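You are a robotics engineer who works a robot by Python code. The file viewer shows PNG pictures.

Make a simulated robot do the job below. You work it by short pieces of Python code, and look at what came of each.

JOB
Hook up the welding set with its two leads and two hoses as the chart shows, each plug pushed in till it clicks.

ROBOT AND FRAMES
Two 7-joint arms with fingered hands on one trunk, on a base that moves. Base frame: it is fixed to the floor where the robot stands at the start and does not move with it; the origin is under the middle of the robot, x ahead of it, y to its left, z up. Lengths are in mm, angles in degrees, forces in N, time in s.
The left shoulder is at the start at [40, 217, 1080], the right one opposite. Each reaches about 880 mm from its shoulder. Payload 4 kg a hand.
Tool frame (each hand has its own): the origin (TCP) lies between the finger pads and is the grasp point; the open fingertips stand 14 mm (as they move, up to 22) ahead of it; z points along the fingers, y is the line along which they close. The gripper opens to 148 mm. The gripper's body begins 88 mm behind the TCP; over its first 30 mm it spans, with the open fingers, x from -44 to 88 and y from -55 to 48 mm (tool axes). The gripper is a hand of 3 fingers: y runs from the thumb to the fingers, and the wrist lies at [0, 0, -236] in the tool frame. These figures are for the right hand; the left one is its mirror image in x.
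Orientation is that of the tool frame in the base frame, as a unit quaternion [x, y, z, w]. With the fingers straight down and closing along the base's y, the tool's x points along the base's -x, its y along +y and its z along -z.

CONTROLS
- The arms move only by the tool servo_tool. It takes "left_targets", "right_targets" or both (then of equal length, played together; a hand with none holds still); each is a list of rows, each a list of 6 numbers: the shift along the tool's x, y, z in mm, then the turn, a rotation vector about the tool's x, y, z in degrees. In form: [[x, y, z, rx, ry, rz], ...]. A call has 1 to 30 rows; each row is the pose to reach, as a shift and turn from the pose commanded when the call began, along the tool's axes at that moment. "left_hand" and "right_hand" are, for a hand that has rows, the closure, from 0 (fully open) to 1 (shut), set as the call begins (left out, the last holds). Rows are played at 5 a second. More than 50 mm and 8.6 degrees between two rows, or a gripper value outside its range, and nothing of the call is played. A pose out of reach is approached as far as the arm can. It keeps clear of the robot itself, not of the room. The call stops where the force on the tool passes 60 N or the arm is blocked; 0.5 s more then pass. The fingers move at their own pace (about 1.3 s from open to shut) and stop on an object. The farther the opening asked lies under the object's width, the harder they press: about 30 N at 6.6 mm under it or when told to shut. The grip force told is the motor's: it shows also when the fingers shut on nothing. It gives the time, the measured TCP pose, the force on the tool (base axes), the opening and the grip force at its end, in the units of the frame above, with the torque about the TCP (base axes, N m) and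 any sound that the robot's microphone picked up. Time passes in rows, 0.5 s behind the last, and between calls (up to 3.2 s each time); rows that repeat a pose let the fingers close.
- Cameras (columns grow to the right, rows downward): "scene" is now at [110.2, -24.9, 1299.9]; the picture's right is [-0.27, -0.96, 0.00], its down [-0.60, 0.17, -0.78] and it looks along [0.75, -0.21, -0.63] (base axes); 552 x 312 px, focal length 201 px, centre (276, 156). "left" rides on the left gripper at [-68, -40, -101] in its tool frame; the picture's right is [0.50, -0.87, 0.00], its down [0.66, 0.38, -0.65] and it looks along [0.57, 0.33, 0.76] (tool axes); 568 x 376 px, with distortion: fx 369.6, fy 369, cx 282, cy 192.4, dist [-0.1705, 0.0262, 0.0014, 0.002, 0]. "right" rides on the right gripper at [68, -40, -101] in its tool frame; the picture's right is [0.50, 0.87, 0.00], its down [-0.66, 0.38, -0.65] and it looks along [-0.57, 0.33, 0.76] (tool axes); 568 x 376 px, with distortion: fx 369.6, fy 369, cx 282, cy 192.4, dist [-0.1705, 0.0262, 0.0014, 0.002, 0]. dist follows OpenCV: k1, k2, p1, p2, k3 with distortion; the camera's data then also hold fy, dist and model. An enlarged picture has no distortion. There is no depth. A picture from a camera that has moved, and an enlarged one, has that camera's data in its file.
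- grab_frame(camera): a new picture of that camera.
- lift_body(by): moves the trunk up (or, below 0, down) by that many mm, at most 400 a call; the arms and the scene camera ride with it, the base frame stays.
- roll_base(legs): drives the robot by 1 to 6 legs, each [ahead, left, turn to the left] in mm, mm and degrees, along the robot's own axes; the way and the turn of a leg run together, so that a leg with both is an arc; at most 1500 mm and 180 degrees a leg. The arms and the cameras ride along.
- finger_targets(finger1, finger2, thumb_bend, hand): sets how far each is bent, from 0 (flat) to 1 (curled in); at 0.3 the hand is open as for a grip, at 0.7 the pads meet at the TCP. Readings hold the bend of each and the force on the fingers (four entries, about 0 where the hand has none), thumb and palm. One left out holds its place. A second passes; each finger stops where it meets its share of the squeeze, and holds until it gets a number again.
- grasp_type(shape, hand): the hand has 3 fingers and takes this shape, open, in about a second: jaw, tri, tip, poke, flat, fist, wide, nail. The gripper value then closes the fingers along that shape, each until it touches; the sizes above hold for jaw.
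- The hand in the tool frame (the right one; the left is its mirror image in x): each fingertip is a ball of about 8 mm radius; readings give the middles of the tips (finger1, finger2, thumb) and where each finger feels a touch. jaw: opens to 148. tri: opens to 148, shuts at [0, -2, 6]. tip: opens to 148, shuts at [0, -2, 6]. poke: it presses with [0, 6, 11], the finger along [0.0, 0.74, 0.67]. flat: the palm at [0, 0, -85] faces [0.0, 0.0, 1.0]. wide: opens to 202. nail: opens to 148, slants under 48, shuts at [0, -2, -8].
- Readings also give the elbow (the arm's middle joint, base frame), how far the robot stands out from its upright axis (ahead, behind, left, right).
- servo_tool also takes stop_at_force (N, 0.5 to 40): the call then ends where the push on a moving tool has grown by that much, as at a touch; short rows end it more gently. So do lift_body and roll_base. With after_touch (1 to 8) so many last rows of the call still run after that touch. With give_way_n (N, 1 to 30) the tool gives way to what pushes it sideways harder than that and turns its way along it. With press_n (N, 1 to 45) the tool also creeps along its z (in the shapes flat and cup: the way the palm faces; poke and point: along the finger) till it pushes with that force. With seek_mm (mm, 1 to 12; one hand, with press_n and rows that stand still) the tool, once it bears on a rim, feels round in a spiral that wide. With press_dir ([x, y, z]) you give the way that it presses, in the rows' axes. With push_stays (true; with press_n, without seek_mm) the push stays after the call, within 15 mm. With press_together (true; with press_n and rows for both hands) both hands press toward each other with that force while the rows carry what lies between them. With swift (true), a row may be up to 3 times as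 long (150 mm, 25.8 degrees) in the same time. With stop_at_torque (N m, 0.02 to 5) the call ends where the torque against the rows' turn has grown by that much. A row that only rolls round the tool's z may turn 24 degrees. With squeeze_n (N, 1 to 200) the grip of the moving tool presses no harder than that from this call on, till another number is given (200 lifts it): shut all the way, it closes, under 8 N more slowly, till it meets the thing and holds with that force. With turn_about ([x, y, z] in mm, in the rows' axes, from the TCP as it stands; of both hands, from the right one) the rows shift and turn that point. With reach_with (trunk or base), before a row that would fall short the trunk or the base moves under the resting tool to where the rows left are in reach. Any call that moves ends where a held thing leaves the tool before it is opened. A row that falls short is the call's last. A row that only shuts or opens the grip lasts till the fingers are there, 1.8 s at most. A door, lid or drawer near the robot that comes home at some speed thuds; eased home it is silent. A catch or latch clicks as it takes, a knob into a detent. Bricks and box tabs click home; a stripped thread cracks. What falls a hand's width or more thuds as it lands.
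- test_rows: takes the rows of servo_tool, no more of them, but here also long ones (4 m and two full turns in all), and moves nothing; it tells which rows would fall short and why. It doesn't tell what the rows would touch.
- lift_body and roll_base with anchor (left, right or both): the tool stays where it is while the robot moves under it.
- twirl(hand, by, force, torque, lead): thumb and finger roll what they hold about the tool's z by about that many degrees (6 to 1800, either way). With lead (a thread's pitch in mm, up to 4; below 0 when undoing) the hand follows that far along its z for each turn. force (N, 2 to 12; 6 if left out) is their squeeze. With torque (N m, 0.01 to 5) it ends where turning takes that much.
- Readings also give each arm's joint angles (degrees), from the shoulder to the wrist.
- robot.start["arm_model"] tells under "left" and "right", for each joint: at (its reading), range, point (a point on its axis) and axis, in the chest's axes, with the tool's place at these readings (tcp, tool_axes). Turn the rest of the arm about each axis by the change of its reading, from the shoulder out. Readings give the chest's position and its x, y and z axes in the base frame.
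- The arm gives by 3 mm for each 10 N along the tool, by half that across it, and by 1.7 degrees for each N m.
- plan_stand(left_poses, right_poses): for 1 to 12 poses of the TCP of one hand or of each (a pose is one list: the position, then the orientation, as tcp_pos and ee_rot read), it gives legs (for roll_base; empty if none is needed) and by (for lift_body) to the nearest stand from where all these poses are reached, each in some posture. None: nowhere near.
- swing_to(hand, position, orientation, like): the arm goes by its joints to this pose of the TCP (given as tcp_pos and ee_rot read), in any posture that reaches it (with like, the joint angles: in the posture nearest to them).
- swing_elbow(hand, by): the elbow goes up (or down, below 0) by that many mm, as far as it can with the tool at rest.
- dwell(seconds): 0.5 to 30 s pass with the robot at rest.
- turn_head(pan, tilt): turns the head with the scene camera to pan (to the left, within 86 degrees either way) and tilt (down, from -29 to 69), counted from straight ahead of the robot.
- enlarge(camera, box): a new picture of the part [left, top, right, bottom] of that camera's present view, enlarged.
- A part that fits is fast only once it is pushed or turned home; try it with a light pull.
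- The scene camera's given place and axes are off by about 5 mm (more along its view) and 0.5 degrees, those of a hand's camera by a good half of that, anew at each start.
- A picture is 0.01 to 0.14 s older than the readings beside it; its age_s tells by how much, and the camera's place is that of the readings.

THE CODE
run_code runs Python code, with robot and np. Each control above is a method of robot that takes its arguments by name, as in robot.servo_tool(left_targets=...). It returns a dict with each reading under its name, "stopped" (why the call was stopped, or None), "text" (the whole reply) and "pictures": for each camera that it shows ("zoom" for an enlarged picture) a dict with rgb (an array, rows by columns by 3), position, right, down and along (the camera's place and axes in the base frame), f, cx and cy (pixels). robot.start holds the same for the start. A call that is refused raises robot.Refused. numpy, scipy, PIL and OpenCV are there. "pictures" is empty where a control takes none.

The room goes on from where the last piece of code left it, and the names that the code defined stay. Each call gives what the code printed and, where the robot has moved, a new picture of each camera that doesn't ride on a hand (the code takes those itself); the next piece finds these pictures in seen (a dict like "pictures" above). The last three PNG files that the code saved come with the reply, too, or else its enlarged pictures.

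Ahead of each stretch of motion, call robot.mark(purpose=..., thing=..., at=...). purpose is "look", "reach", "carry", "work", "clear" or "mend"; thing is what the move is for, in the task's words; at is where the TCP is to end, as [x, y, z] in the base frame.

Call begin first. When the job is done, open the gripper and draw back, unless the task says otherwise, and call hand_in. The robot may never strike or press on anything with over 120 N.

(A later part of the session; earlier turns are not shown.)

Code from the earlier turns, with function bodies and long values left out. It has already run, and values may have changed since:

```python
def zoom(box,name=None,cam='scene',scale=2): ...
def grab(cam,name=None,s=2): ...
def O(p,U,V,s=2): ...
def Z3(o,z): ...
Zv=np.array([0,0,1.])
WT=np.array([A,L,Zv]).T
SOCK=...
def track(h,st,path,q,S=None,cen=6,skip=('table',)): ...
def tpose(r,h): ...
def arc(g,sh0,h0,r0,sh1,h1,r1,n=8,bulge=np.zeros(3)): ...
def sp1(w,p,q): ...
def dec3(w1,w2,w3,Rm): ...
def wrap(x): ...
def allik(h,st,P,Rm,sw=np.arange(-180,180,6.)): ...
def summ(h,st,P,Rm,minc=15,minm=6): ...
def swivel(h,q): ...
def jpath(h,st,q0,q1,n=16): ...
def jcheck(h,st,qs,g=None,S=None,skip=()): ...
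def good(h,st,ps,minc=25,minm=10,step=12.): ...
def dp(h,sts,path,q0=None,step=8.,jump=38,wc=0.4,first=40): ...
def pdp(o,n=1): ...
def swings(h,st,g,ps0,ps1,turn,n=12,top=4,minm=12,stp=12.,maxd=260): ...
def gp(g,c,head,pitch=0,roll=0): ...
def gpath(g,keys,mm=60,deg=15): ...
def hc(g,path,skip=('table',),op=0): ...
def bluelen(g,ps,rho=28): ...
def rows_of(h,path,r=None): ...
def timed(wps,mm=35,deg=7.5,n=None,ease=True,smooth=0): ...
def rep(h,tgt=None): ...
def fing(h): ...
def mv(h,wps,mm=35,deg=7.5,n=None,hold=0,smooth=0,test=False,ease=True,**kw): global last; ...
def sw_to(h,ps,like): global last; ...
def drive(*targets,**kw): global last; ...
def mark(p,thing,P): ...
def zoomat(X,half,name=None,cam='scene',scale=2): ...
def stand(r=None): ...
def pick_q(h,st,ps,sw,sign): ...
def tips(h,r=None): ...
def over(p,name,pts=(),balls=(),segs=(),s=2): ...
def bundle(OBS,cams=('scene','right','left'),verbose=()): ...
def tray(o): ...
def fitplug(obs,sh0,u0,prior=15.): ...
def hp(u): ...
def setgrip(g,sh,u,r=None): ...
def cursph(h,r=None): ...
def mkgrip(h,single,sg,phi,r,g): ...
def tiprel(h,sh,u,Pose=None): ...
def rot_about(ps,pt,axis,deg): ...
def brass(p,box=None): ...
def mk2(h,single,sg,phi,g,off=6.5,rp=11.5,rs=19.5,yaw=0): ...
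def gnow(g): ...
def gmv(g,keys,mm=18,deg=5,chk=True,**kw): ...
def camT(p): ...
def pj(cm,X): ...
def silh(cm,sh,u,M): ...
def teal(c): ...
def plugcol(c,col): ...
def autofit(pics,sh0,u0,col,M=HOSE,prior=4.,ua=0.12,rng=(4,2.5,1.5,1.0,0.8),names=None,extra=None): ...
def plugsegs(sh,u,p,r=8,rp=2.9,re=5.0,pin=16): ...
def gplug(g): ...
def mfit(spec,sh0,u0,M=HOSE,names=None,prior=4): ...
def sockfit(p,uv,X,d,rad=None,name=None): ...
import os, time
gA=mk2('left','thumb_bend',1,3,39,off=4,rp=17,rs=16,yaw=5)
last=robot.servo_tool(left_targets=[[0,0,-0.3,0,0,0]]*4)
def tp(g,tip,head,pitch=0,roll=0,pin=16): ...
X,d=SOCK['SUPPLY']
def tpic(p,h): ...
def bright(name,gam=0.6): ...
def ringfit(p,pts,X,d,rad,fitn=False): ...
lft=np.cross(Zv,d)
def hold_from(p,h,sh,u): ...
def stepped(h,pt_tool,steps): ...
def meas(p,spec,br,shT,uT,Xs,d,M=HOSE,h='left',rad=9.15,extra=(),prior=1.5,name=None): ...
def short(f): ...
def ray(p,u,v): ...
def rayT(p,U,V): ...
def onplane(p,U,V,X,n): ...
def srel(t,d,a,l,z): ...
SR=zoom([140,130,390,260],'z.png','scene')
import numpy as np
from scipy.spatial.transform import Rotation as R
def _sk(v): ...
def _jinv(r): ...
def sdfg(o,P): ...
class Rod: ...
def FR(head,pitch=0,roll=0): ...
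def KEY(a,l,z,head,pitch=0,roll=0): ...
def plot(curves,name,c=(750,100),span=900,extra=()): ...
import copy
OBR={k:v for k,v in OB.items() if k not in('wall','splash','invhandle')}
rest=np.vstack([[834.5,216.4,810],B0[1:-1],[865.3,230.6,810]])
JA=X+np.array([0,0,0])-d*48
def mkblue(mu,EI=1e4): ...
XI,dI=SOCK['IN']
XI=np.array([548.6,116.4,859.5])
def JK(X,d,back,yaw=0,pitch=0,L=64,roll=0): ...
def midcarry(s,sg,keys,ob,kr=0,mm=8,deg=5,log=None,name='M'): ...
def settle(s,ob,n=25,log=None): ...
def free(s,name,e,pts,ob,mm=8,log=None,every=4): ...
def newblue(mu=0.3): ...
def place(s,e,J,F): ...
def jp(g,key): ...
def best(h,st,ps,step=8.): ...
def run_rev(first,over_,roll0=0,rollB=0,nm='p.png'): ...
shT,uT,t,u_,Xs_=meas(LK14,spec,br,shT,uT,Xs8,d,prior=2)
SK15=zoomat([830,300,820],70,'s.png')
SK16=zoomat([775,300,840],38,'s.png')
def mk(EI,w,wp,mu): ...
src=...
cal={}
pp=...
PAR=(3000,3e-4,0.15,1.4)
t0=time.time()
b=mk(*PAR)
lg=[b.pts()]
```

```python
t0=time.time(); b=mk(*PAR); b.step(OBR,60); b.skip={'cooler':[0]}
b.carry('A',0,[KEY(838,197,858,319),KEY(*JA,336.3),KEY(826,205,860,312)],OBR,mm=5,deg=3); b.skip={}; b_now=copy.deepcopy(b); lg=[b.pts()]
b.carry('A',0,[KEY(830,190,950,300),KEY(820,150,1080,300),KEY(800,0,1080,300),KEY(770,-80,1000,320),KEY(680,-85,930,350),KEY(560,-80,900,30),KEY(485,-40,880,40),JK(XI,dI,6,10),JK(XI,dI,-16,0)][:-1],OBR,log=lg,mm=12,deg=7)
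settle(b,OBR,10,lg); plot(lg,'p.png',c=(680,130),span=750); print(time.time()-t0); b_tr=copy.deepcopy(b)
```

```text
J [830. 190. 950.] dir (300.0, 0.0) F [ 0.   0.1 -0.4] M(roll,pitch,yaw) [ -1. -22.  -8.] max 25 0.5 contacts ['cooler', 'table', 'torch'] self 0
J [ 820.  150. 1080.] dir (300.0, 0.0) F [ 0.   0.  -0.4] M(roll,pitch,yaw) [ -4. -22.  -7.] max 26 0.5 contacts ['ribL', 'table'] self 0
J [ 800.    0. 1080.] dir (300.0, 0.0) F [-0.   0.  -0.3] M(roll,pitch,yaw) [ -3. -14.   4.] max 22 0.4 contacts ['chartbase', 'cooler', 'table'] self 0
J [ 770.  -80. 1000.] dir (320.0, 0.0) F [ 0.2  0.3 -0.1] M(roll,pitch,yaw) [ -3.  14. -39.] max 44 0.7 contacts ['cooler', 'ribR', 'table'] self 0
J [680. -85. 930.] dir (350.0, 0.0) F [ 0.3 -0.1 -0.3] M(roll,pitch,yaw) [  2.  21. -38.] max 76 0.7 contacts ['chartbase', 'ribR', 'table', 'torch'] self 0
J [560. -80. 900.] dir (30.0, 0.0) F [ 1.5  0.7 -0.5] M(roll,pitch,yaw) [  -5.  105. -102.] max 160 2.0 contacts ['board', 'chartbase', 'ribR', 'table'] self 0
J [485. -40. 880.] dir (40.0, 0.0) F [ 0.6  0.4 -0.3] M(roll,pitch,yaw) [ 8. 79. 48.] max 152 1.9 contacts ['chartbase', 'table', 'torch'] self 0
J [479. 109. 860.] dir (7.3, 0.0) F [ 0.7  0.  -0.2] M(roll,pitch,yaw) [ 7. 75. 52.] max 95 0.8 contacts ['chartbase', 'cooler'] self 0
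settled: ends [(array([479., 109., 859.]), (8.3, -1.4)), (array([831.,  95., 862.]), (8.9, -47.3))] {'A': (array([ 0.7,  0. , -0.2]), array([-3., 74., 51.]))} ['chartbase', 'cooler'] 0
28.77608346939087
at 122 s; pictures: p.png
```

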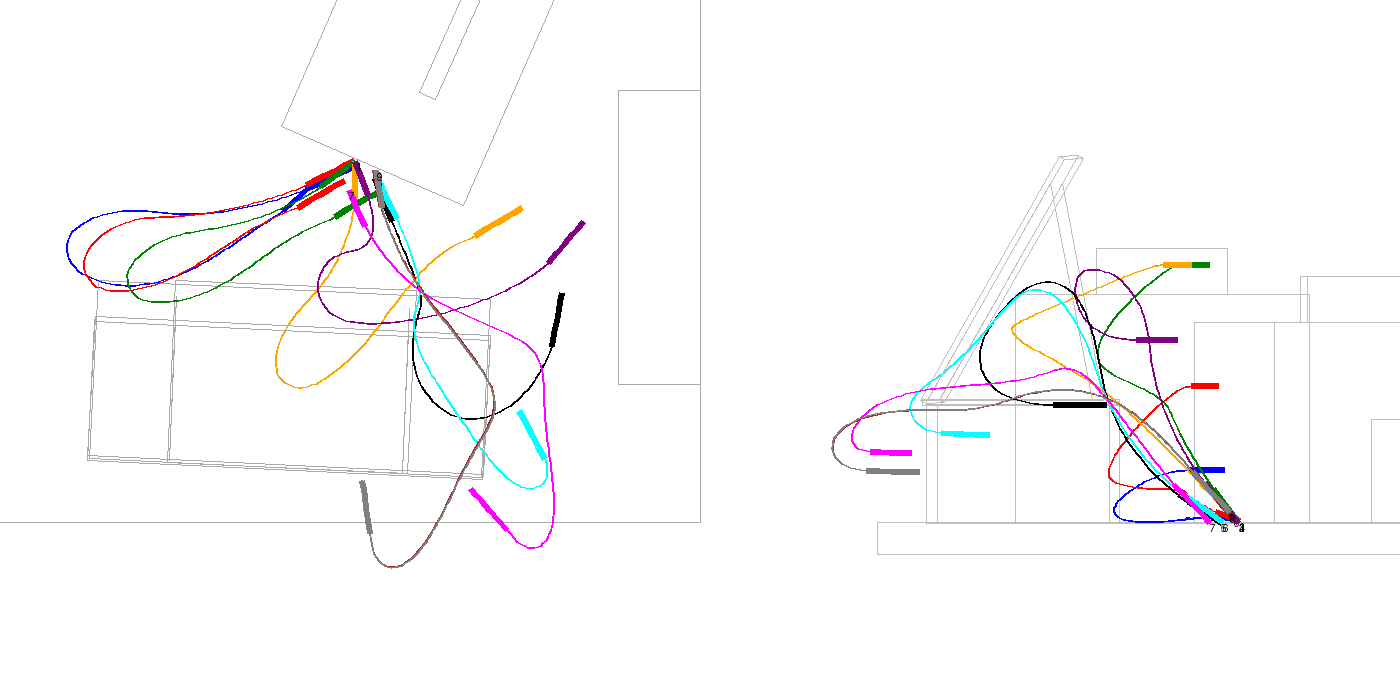

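```python
X=np.array([898.6,153.0,860.8]); SOCK['SUPPLY']=(X,d)
ws=[jp(gA,KEY(828,215,856,308)),jp(gA,JK(X,d,9,-8))]
mark('mend','blue hose plug back to COOLER SUPPLY',ws[-1][0])
mv('left',ws,mm=14,deg=6,smooth=3); fing('left')
LK17=zoom([300,190,436,290],'z.png','left'); bright('z.png'); LK17w=zoom([230,110,450,256],'z2.png','left'); bright('z2.png')
```

```text
left stop None t 124.3 P [828.8 188.3 867.4] F [ 0.3  1.3 -0.4] T [-0.02 -0.02 -0.08] q [  85.   14.  -90.   66.  116. -107.   56.] sw 88 elbow [1015.  398. 1121.] err [-1.  -0.2  0.5] 0.54
  >> left_touch: [-, -, [4.0, -9.4, 6.1]]
  >> left joints allow a turn about the tool's z of: [240.0, -140.0]
left tips [[-2.6, 2.8, 6.4], [4.0, 5.0, 0.5], [0.1, -14.0, 4.6]] bend [0.71, 0.72, 0.66] ff [0.1, 0.0, 0.0, 0.0, 3.0, 0.0] w 10.2 gf 29.7
at 124 s; pictures: scene, z.png, z2.png
```

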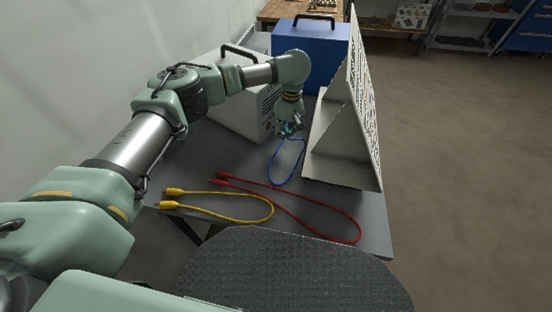

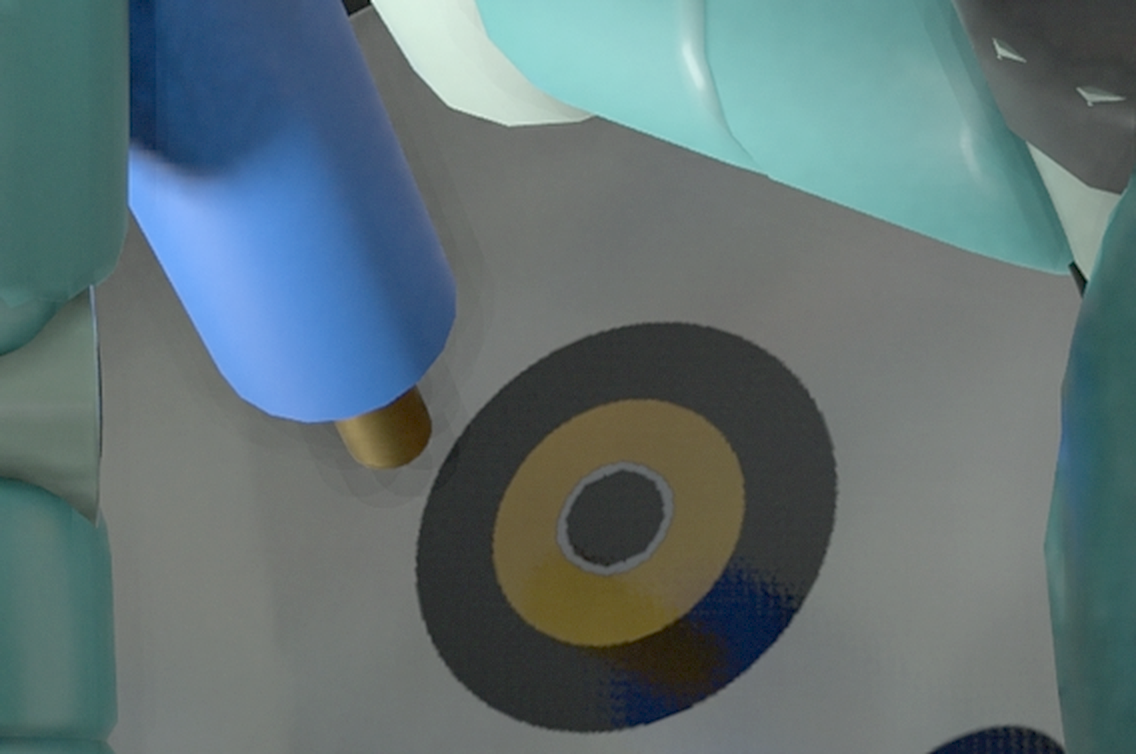

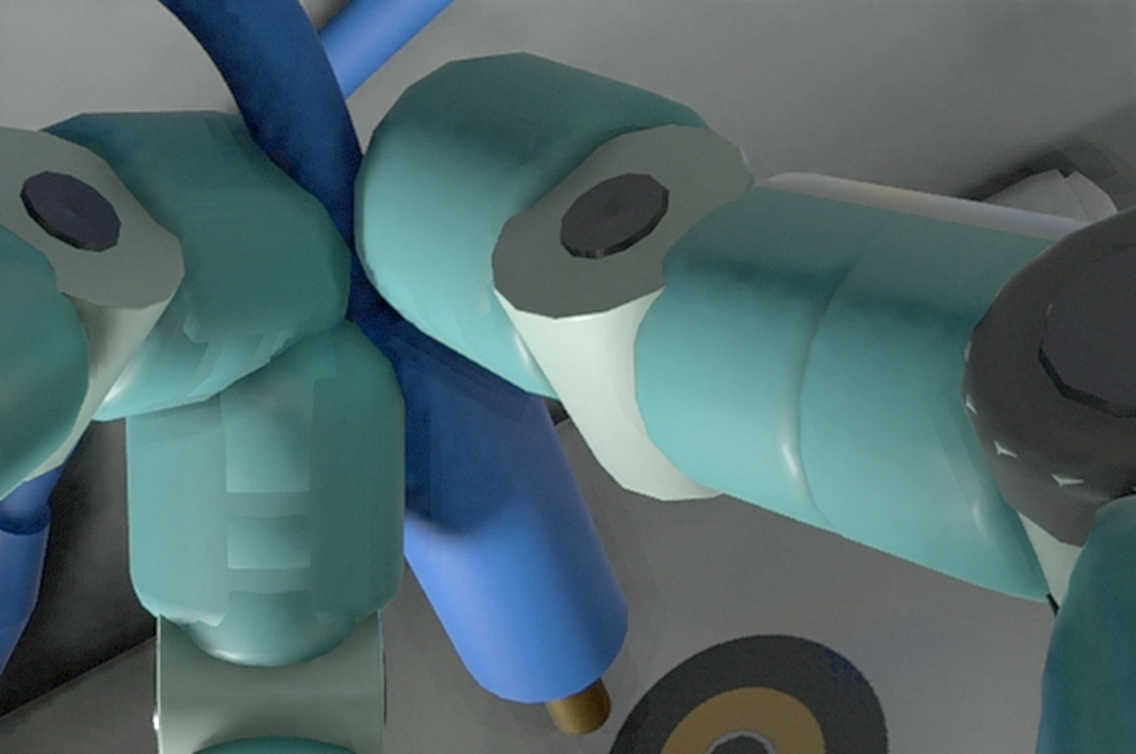

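```python
spec=dict(sh=[(240,397),(275,416),(315,423),(360,414),(425,375),(450,335),(456,295)],side=[(132,210),(225,372),(355,30),(400,150),(448,272)],pin=[(338,424),(355,455),(416,388),(429,415)],tiprim=[(388,469),(415,460),(431,435)])
br=[(650,399),(710,418),(740,465),(745,500),(718,580),(660,632),(600,647),(535,625),(493,545),(520,470),(580,415)]
P,Rm=tpic(LK17,'left'); Q=R.from_euler('z',-11,degrees=True).as_matrix(); u0=Rm.T@Q@Rm@uT; s0=shT-48*uT+48*u0
shT,uT,t,u_,Xs_=meas(LK17,spec,br,s0,u0,X,d,prior=2,extra=[(LK17w,dict(ring=[(408,510),(470,535),(520,505)]))],name='a1.png'); print(shT,uT)
SK17=zoomat([830,260,820],70,'s.png'); bright('s.png',.7); LK17f=grab('left','l.png')
```

```text
fit res [0.1, 0.5, 0.7, 1.0, 0.8, 0.6, 0.3, 0.1, 0.2, 0.3, 0.4, 0.4, 0.0, 0.1, 0.0, 0.0, 0.8, 0.8, 0.7, 0.8, 1.1, 0.7] sd [0.91 0.97 0.98 0.01 0.01]
sh [872.8 158.  856.6] (319.7, -9.7) moved [ 4.5  0.8 -6. ]
ring [898.8 153.2 860.7] (336.3, 0.0) rms 0.10
tip rel socket axial -10.6 left -10.6 up -6.8; yaw off -16.6 pitch -9.7
[[-56.2  -9.5  -4.3]
 [-50.9 -10.6   3.1]
 [-56.9   7.5  -2.4]]
[53.866  3.008 15.419] [0.958 0.168 0.232]
at 124 s; pictures: a1.png, s.png, l.png
```

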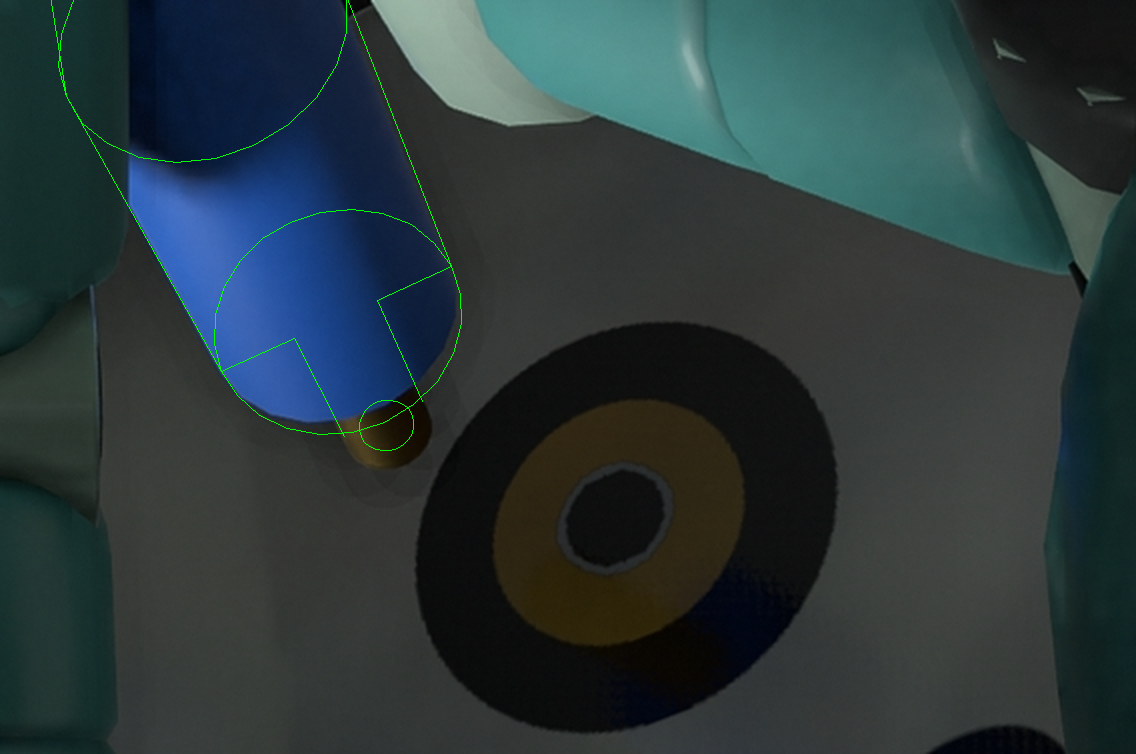

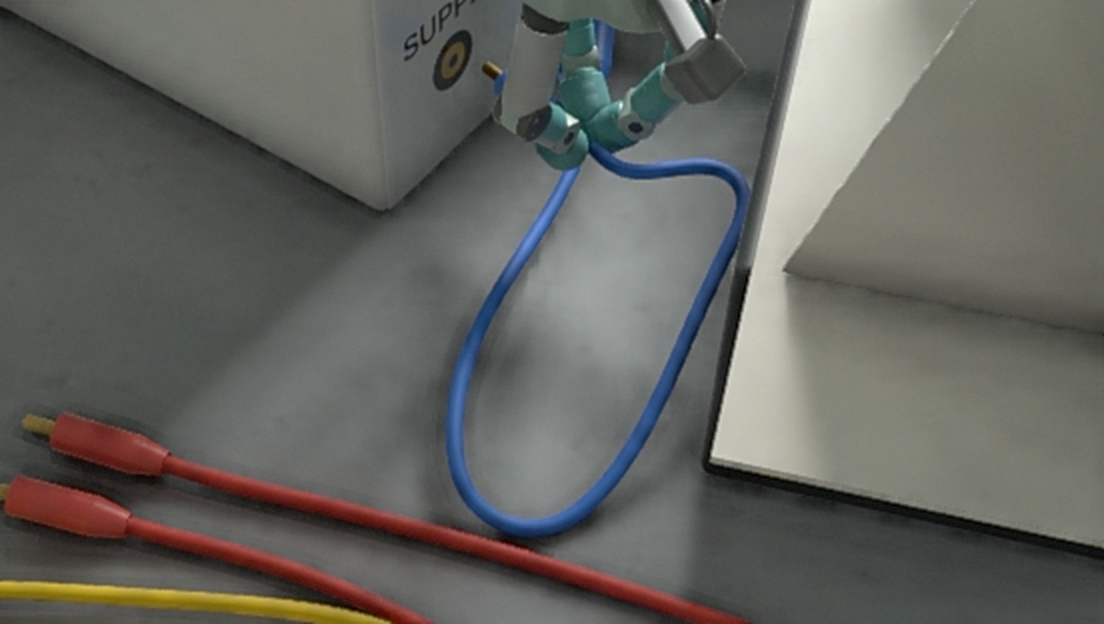

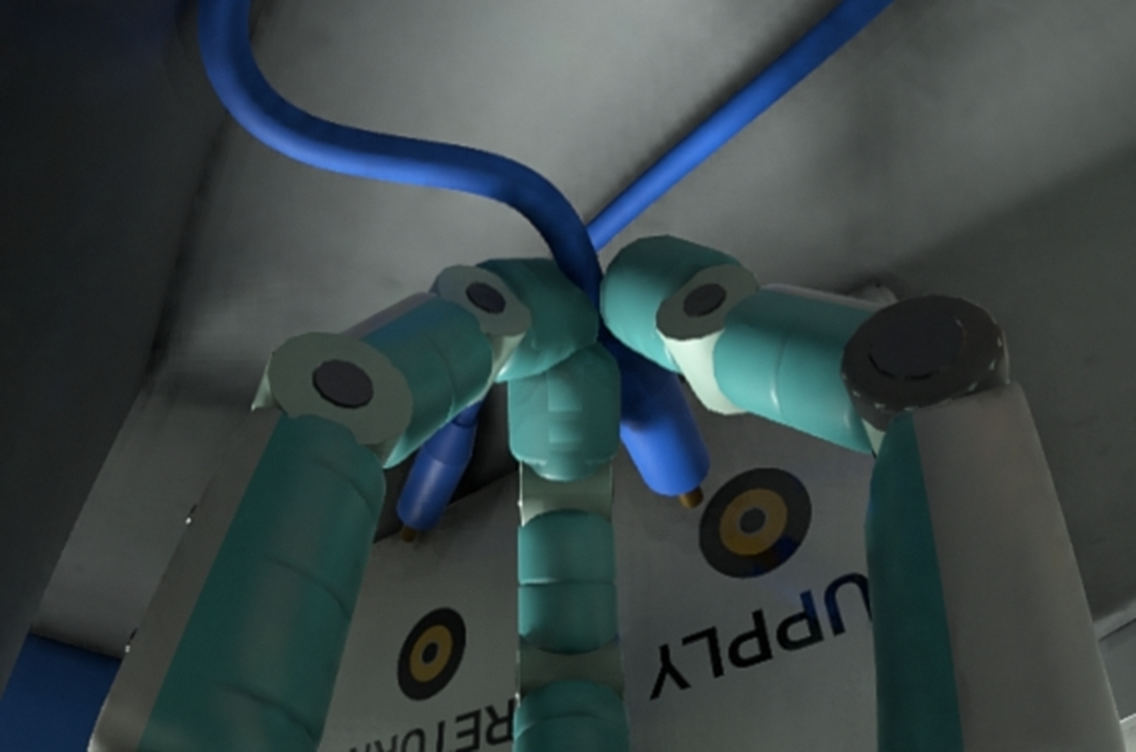

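```python
SK18=zoomat(X-d*15,18,'s.png'); bright('s.png',.7)
shT,uT,t,u_,Xs_=meas(LK17,spec,br,s0,u0,X,d,prior=2,name='a1.png'); print(shT,uT)
```

```text
fit res [0.0, 0.0, 0.1, 0.0, 0.1, 0.0, 0.1, 0.2, 0.4, 0.1, 0.2, 0.4, 0.1, 0.1, 0.1, 0.1, 0.0, 0.0, 0.1] sd [0.97 1.01 1.   0.01 0.02]
sh [870.5 160.2 858.4] (321.2, -3.7) moved [ 2.1  3.  -4.3]
ring [898.8 153.2 860.7] (336.3, 0.0) rms 0.10
tip rel socket axial -13.3 left -9.1 up -3.3; yaw off -15.1 pitch -3.7
[[-53.3  -8.2   0.1]
 [-47.3  -9.5   6.8]
 [-53.3   8.8   2. ]]
[50.856  2.287 13.453] [0.981 0.143 0.13 ]
at 124 s; pictures: s.png, a1.png
```

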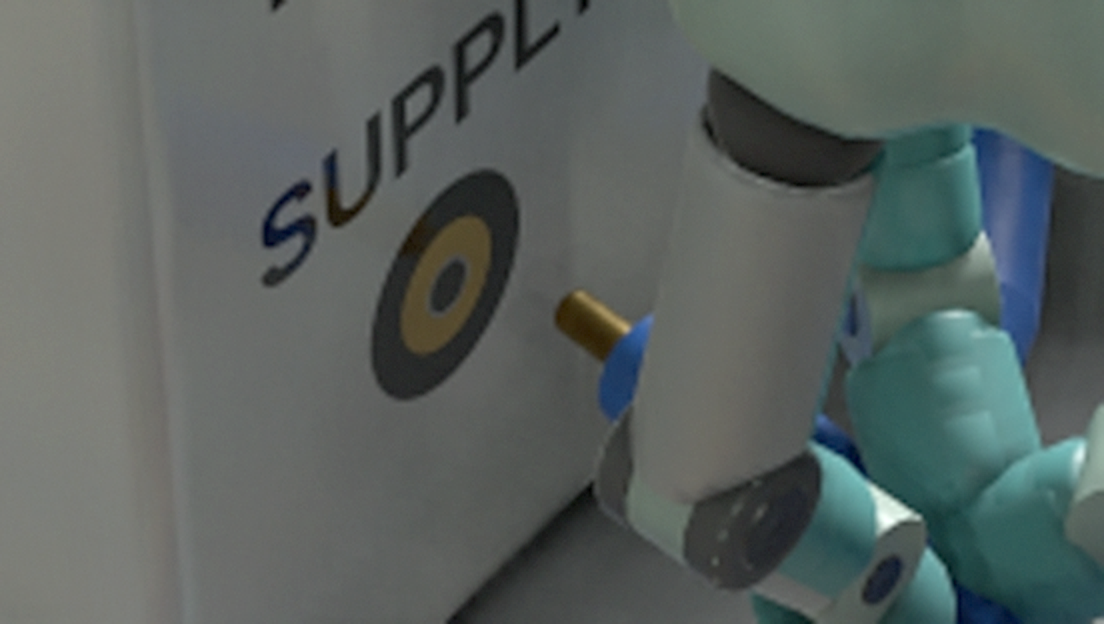

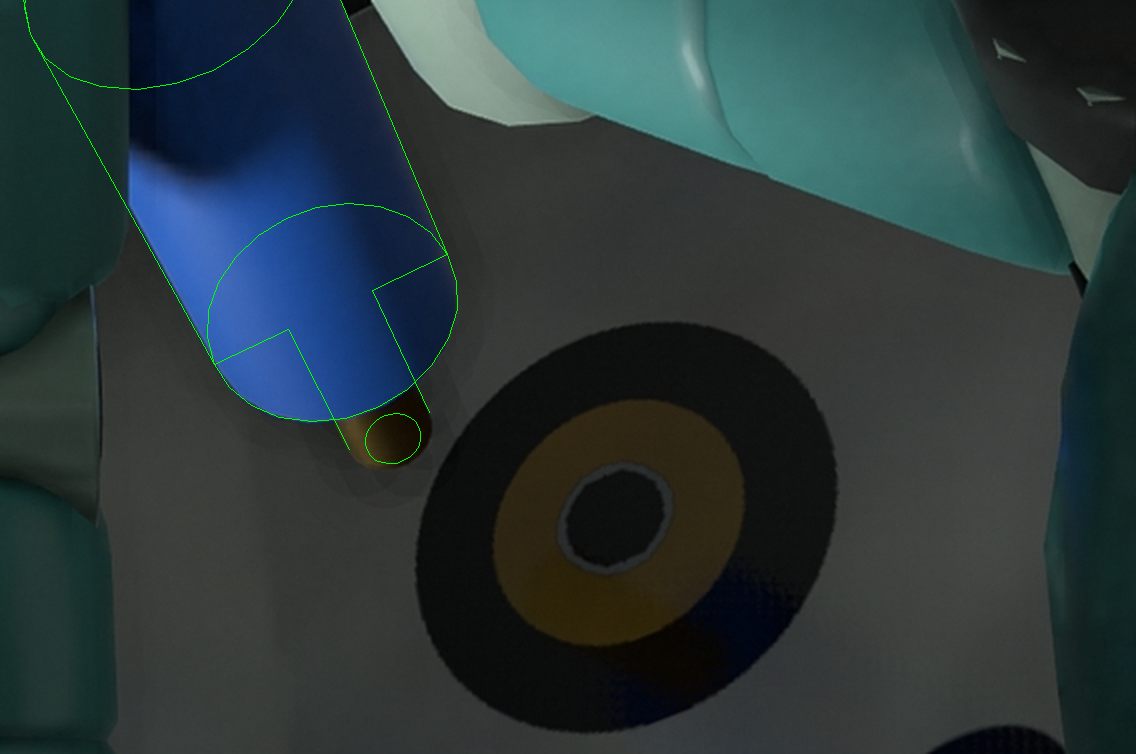

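```python
def reltri(obs,X):
    "obs: (pic, socket uv, point uv); returns point - socket"
    M=np.zeros((3,3)); v=np.zeros(3); rs=[]
    for p,a,b_ in obs:
        c,r0=rayT(p,*a); _,r1=rayT(p,*b_); o=-r0*((X-c)@r0); Pm=np.eye(3)-np.outer(r1,r1); M+=Pm; v+=Pm@o; rs.append((o,Pm))
    t=np.linalg.solve(M,v); return t,[round(float(np.linalg.norm(Pm@(t-o))),2) for o,Pm in rs]
def axl(t,d): return np.array([t@d,t@np.cross(Zv,d),t[2]]).round(1)
t2,e=reltri([(LK17,(616,518),(394,437)),(SK18,(448,285),(568,307))],Xs_); print(axl(t2,d),e)
tt=(t+t2)/2; tipT=shT+16*uT; lp=np.cross(Zv,u_)
mark('work','blue hose plug into COOLER SUPPLY',jp(gA,JK(X,d,-16))[0])
mv('left',stepped('left',tipT,[(srel(tt,d,-3.5,1.0,0),-lp*2.5)]),n=4); fing('left')
LK19=zoom([280,190,416,290],'z.png','left'); bright('z.png'); SK19=zoomat(X-d*15,18,'s.png'); bright('s.png',.7)
```

```text
[-10.7 -10.1  -5.4] [0.01, 0.01]
left stop None t 125.4 P [840.9 196.1 868.8] F [-1.   0.3  0. ] T [-0.02 -0.02  0.01] q [  86.   16.  -91.   71.  116. -108.   59.] sw 90 elbow [1030.  399. 1125.] err [ 0.4  1.2 -0. ] 0.42
  >> left_touch: [-, -, [4.0, -10.4, 6.2]]
  >> left joints allow a turn about the tool's z of: [240.0, -140.0]
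left tips [[-2.6, 2.8, 6.4], [4.0, 5.0, 0.5], [0.1, -14.0, 4.6]] bend [0.71, 0.72, 0.66] ff [0.0, 0.0, 0.0, 0.1, 4.3, 0.1] w 10.2 gf 29.9
at 125 s; pictures: scene, z.png, s.png
```

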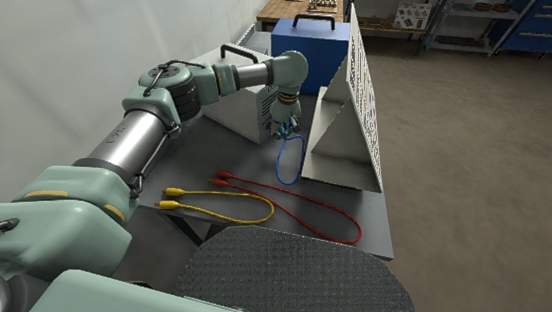

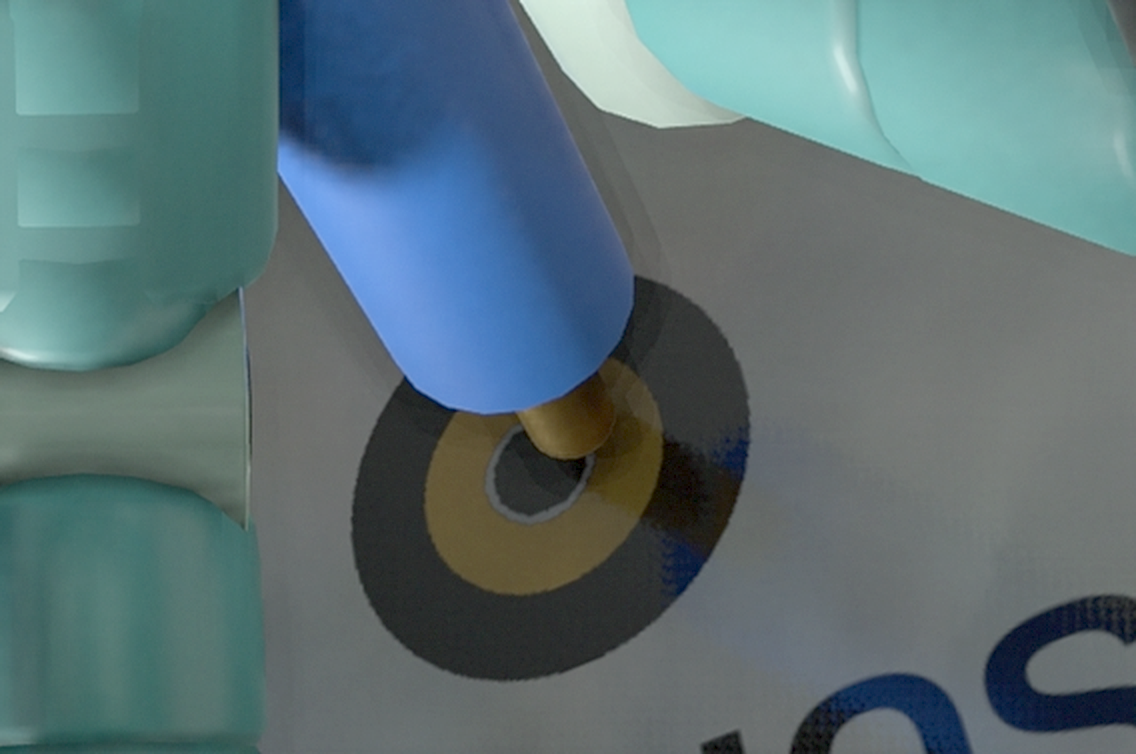

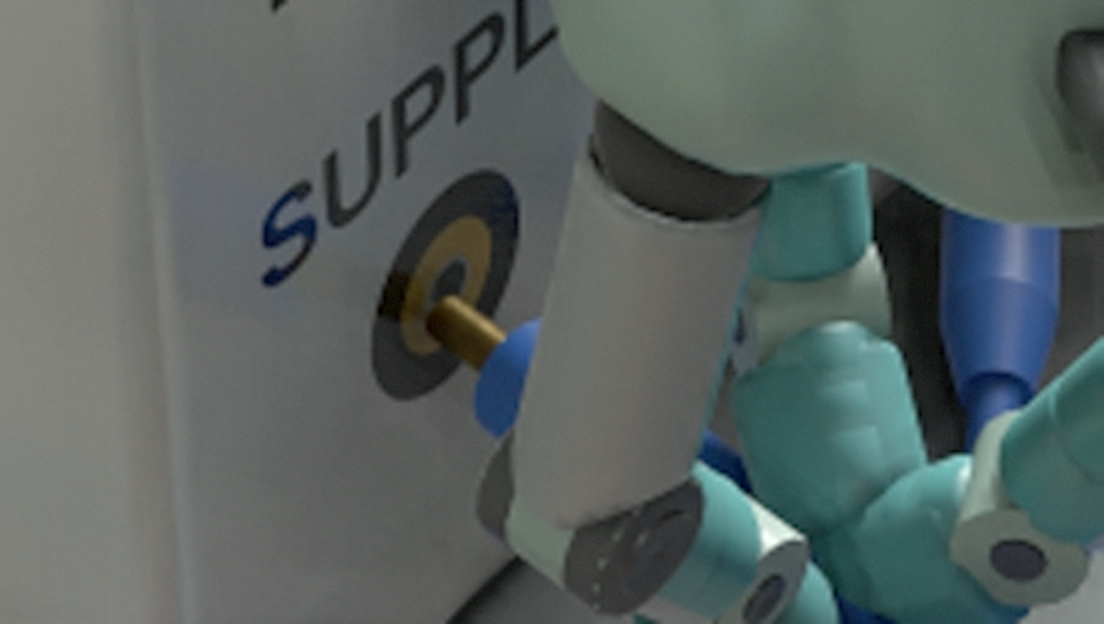

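```python
t,e=reltri([(LK19,(541,468),(577,427)),(SK19,(448,285),(440,313))],Xs_); print(axl(t,d),e)
mv('left',stepped('left',tipT,[(srel(t,d,-1.5,0.7,0),Zv*0),(srel(t,d,4.5,-0.4,0),Zv*1.5)]),n=6,stop_at_force=4); fing('left')
LK20=zoom([280,190,416,290],'z.png','left'); bright('z.png'); SK20=zoomat(X-d*15,18,'s.png'); bright('s.png',.7)
```

```text
[-1.7  3.9 -0.7] [0.07, 0.07]
left stop None t 126.8 P [842.6 188.2 871. ] F [-2.   2.7 -1.2] T [-0.    0.01 -0.03] q [  86.   16.  -91.   68.  116. -107.   59.] sw 90 elbow [1029.  403. 1127.] err [-1.3  0.   1.5] 0.34
  >> left_touch: [-, -, [4.2, -10.3, 6.7]]
  >> left joints allow a turn about the tool's z of: [240.0, -140.0]
left tips [[-2.6, 2.8, 6.4], [4.0, 5.0, 0.5], [0.1, -14.0, 4.6]] bend [0.71, 0.72, 0.66] ff [0.0, 0.0, 0.0, 0.0, 5.2, 0.1] w 10.2 gf 30.0
at 127 s; pictures: scene, z.png, s.png
```

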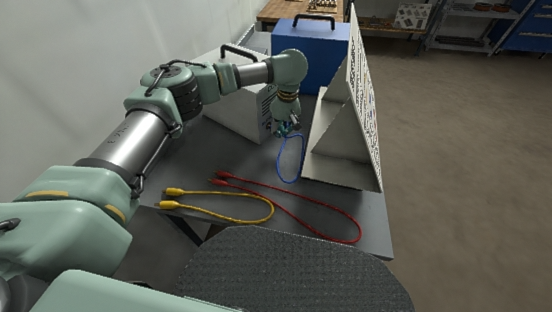

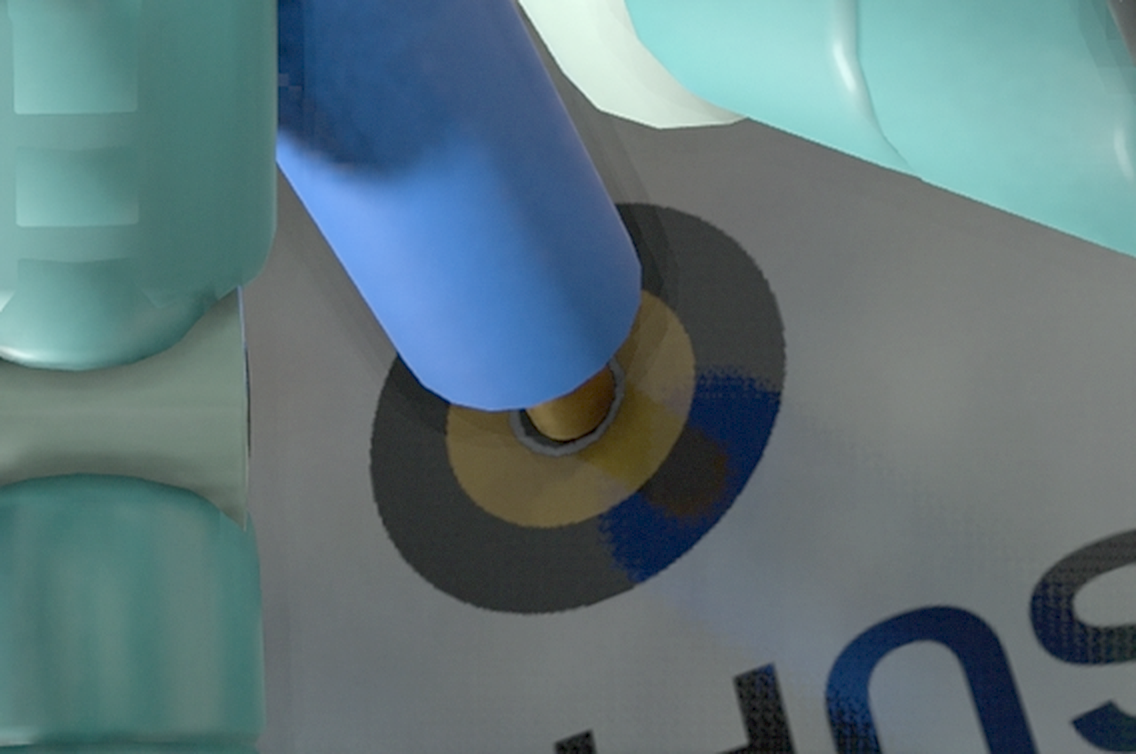

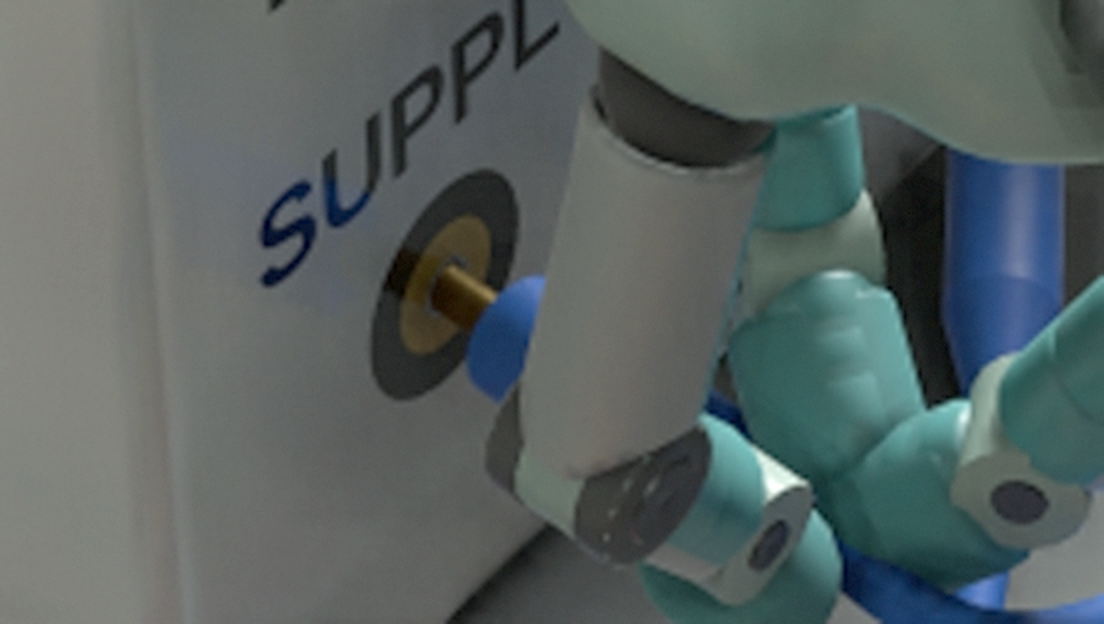

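```python
spec=dict(sh=[(420,385),(455,405),(497,411),(540,404),(607,365),(634,320),(641,275)],side=[(282,172),(400,357),(530,20),(580,130),(630,243)],pin=[(528,410),(540,430),(607,370),(614,385)])
br=[(645,289),(680,320),(695,370),(675,445),(615,505),(548,527),(485,508),(448,440),(449,410)]
shT,uT,t,u_,Xs_=meas(LK20,spec,br,shT,uT,X,d,prior=1.5)
J=t-u_*64; print('junction',axl(J,d))
def seat(h,Jt,J,d,depth,rv=np.zeros(3),**kw):
    "bring the junction (tool point Jt, now at J rel socket) onto the axis, tip depth mm in"
    lat=J-d*(J@d); adv=(depth-64)-J@d
    return mv(h,stepped(h,Jt,[(-lat*.6+d*adv*.1,rv*.6),(-lat+d*adv*.45,rv),(-lat+d*adv,rv)]),**kw)
Jt=shT-48*uT
seat('left',Jt,J,d,10,rv=Zv*2,n=8,stop_at_force=10); fing('left')
F=WT.T@np.array(last['left_contact_force']); print(axl(F,d))
mv('left',stepped('left',Jt,[(d*19,Zv*0)]),n=8,ease=False,stop_at_force=24); fing('left')
LK21=zoom([280,190,416,290],'z.png','left'); bright('z.png')
```

```text
fit res [0.1, 0.1, 0.0, 0.1, 0.0, 0.0, 0.0, 0.1, 0.0, 0.1, 0.0, 0.2, 0.1, 0.1, 0.1, 0.0] sd [0.81 0.79 0.84 0.01 0.1 ]
sh [887.9 161.1 862.8] (324.0, -5.7) moved [ 1.3  1.7 -0.7]
ring [900.1 151.7 860.7] (336.3, 0.0) rms 0.03
tip rel socket axial 0.6 left 0.2 up 0.5; yaw off -12.3 pitch -5.7
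[[-53.4  -9.   -3. ]
 [-47.9 -10.4   4.1]
 [-53.1   8.   -1.1]]
junction [-61.6  13.8   6.8]
left stop None t 128.8 P [841.3 173.7 864.5] F [-5.   5.3  0.3] T [ 0.05 -0.05  0.16] q [  85.   13.  -90.   62.  115. -107.   56.] sw 89 elbow [1012.  399. 1121.] err [-2.8  1.5  0.3] 0.54
  >> left_touch: [-, -, [3.1, -9.8, 5.9]]
  >> left joints allow a turn about the tool's z of: [230.0, -140.0]
left tips [[-2.6, 2.8, 6.4], [4.0, 5.0, 0.5], [0.1, -14.0, 4.6]] bend [0.71, 0.72, 0.66] ff [0.0, 0.0, 0.0, 0.0, 12.4, 0.0] w 10.3 gf 30.0
[-6.7  2.8  0.3]
left stop None t 130.7 P [844.1 170.8 864.1] F [-24.7  14.9   2. ] T [0.1  0.05 0.24] q [  85.   13.  -89.   60.  115. -106.   54.] sw 88 elbow [1017.  398. 1122.] err [-14.6   4.8  -0.4] 1.10
  >> left_touch: [-, -, [1.3, -10.5, 5.9]]
  >> left joints allow a turn about the tool's z of: [230.0, -130.0]
left tips [[-4.3, 3.8, 6.0], [3.7, 5.0, -0.1], [0.1, -14.0, 4.6]] bend [0.71, 0.73, 0.66] ff [0.0, 0.1, 0.0, 0.0, 17.5, 0.0] w 10.2 gf 30.1
at 131 s; pictures: scene, z.png
```

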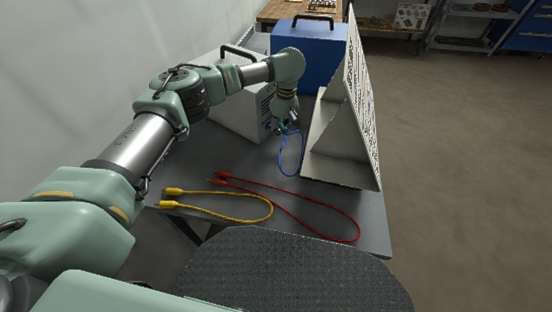

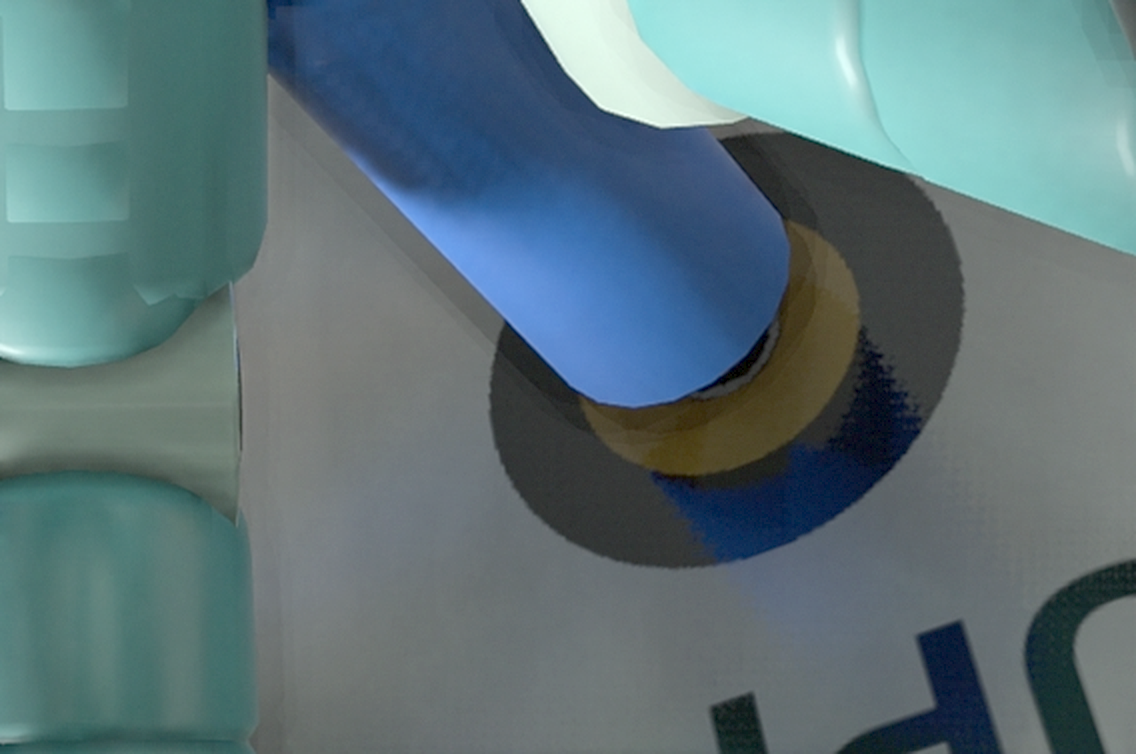

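```python
mv('left',stepped('left',Jt,[(lft*2.2+Zv*1.5,Zv*11)]),n=5,stop_at_force=10); fing('left')
F=WT.T@np.array(last['left_contact_force']); print(axl(F,d))
LK21=zoom([280,190,416,290],'z.png','left'); bright('z.png')
```

```text
left stop None t 132.3 P [849.4 169.3 866.2] F [-20.5  10.7   2.1] T [0.05 0.09 0.02] q [  86.   13.  -91.   59.  116. -107.   64.] sw 90 elbow [1013.  398. 1124.] err [ 3.7 -2.3  0.6] 0.28
  >> left_touch: [-, -, [1.8, -10.2, 6.3]]
  >> left joints allow a turn about the tool's z of: [240.0, -130.0]
  >> heard: snap
left tips [[-3.2, 1.8, 7.0], [2.8, 4.8, 1.1], [0.1, -14.0, 4.6]] bend [0.71, 0.73, 0.65] ff [0.0, 0.0, 0.1, 0.0, 13.0, 0.0] w 10.2 gf 30.0
[-23.1   1.6   2.1]
at 132 s; pictures: scene, z.png
```

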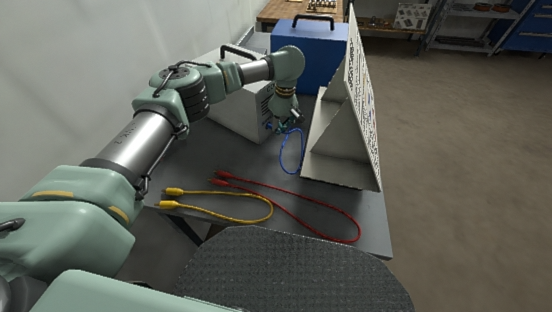

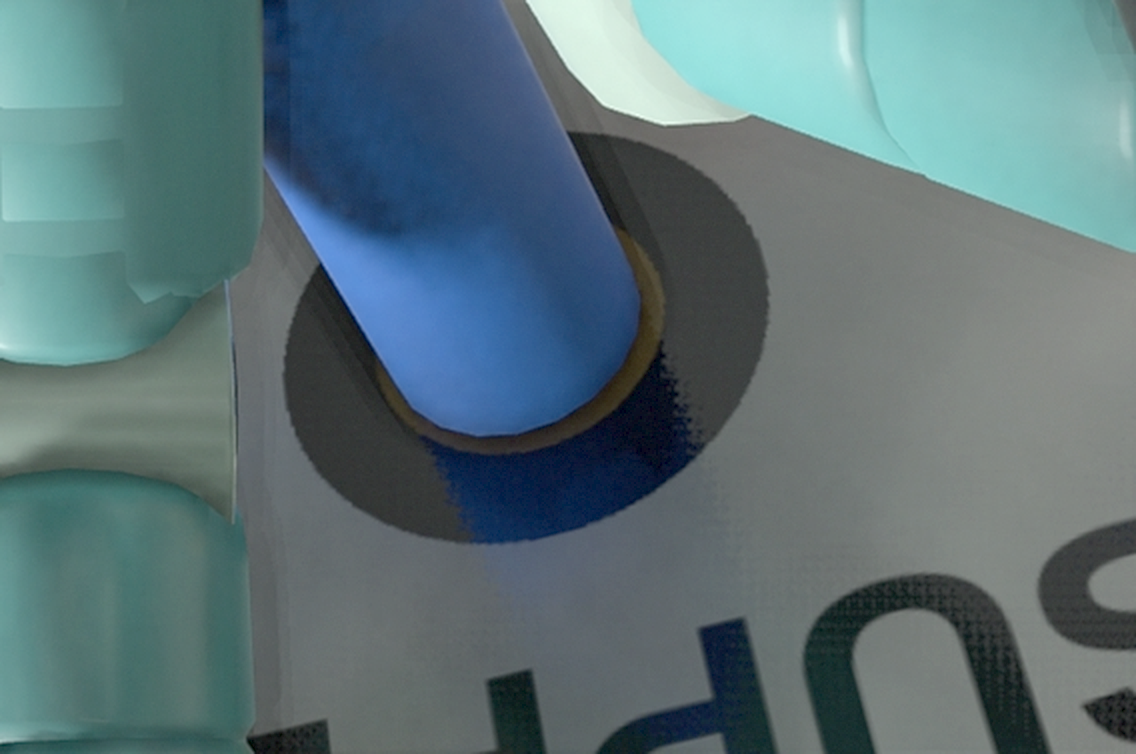

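```python
mv('left',stepped('left',Jt,[(-d*20.5+lft*1.0+Zv*0.7,Zv*0)]),n=4,hold=2); fing('left')
print(axl(WT.T@np.array(last['left_mean force']),d))
LK22=zoom([280,190,416,290],'z.png','left'); bright('z.png'); LK22f=grab('left','l.png'); SK22=zoomat([830,220,820],60,'s.png'); bright('s.png',.7)
```

```text
left stop None t 133.6 P [848.9 172.5 866.1] F [ 2.7 -2.1  1.5] T [-0.05 -0.05 -0.06] q [  86.   13.  -92.   61.  116. -107.   67.] sw 90 elbow [1014.  399. 1124.] err [17.9 -6.  -0.8] 1.71
  >> left_mean force: [2.04, -3.57, 1.69]
  >> left_touch: [-, -, [3.8, -8.3, 6.2]]
  >> right_mean force: [-0.08, -0.06, 0.09]
  >> left joints allow a turn about the tool's z of: [240.0, -130.0]
left tips [[-2.8, 1.7, 5.6], [3.9, 5.0, -0.4], [0.1, -14.0, 4.6]] bend [0.71, 0.73, 0.66] ff [0.0, 0.0, 0.0, 0.0, 3.0, 0.0] w 10.1 gf 29.1
[ 3.9 -1.2  1.7]
at 134 s; pictures: scene, z.png, l.png, s.png
```

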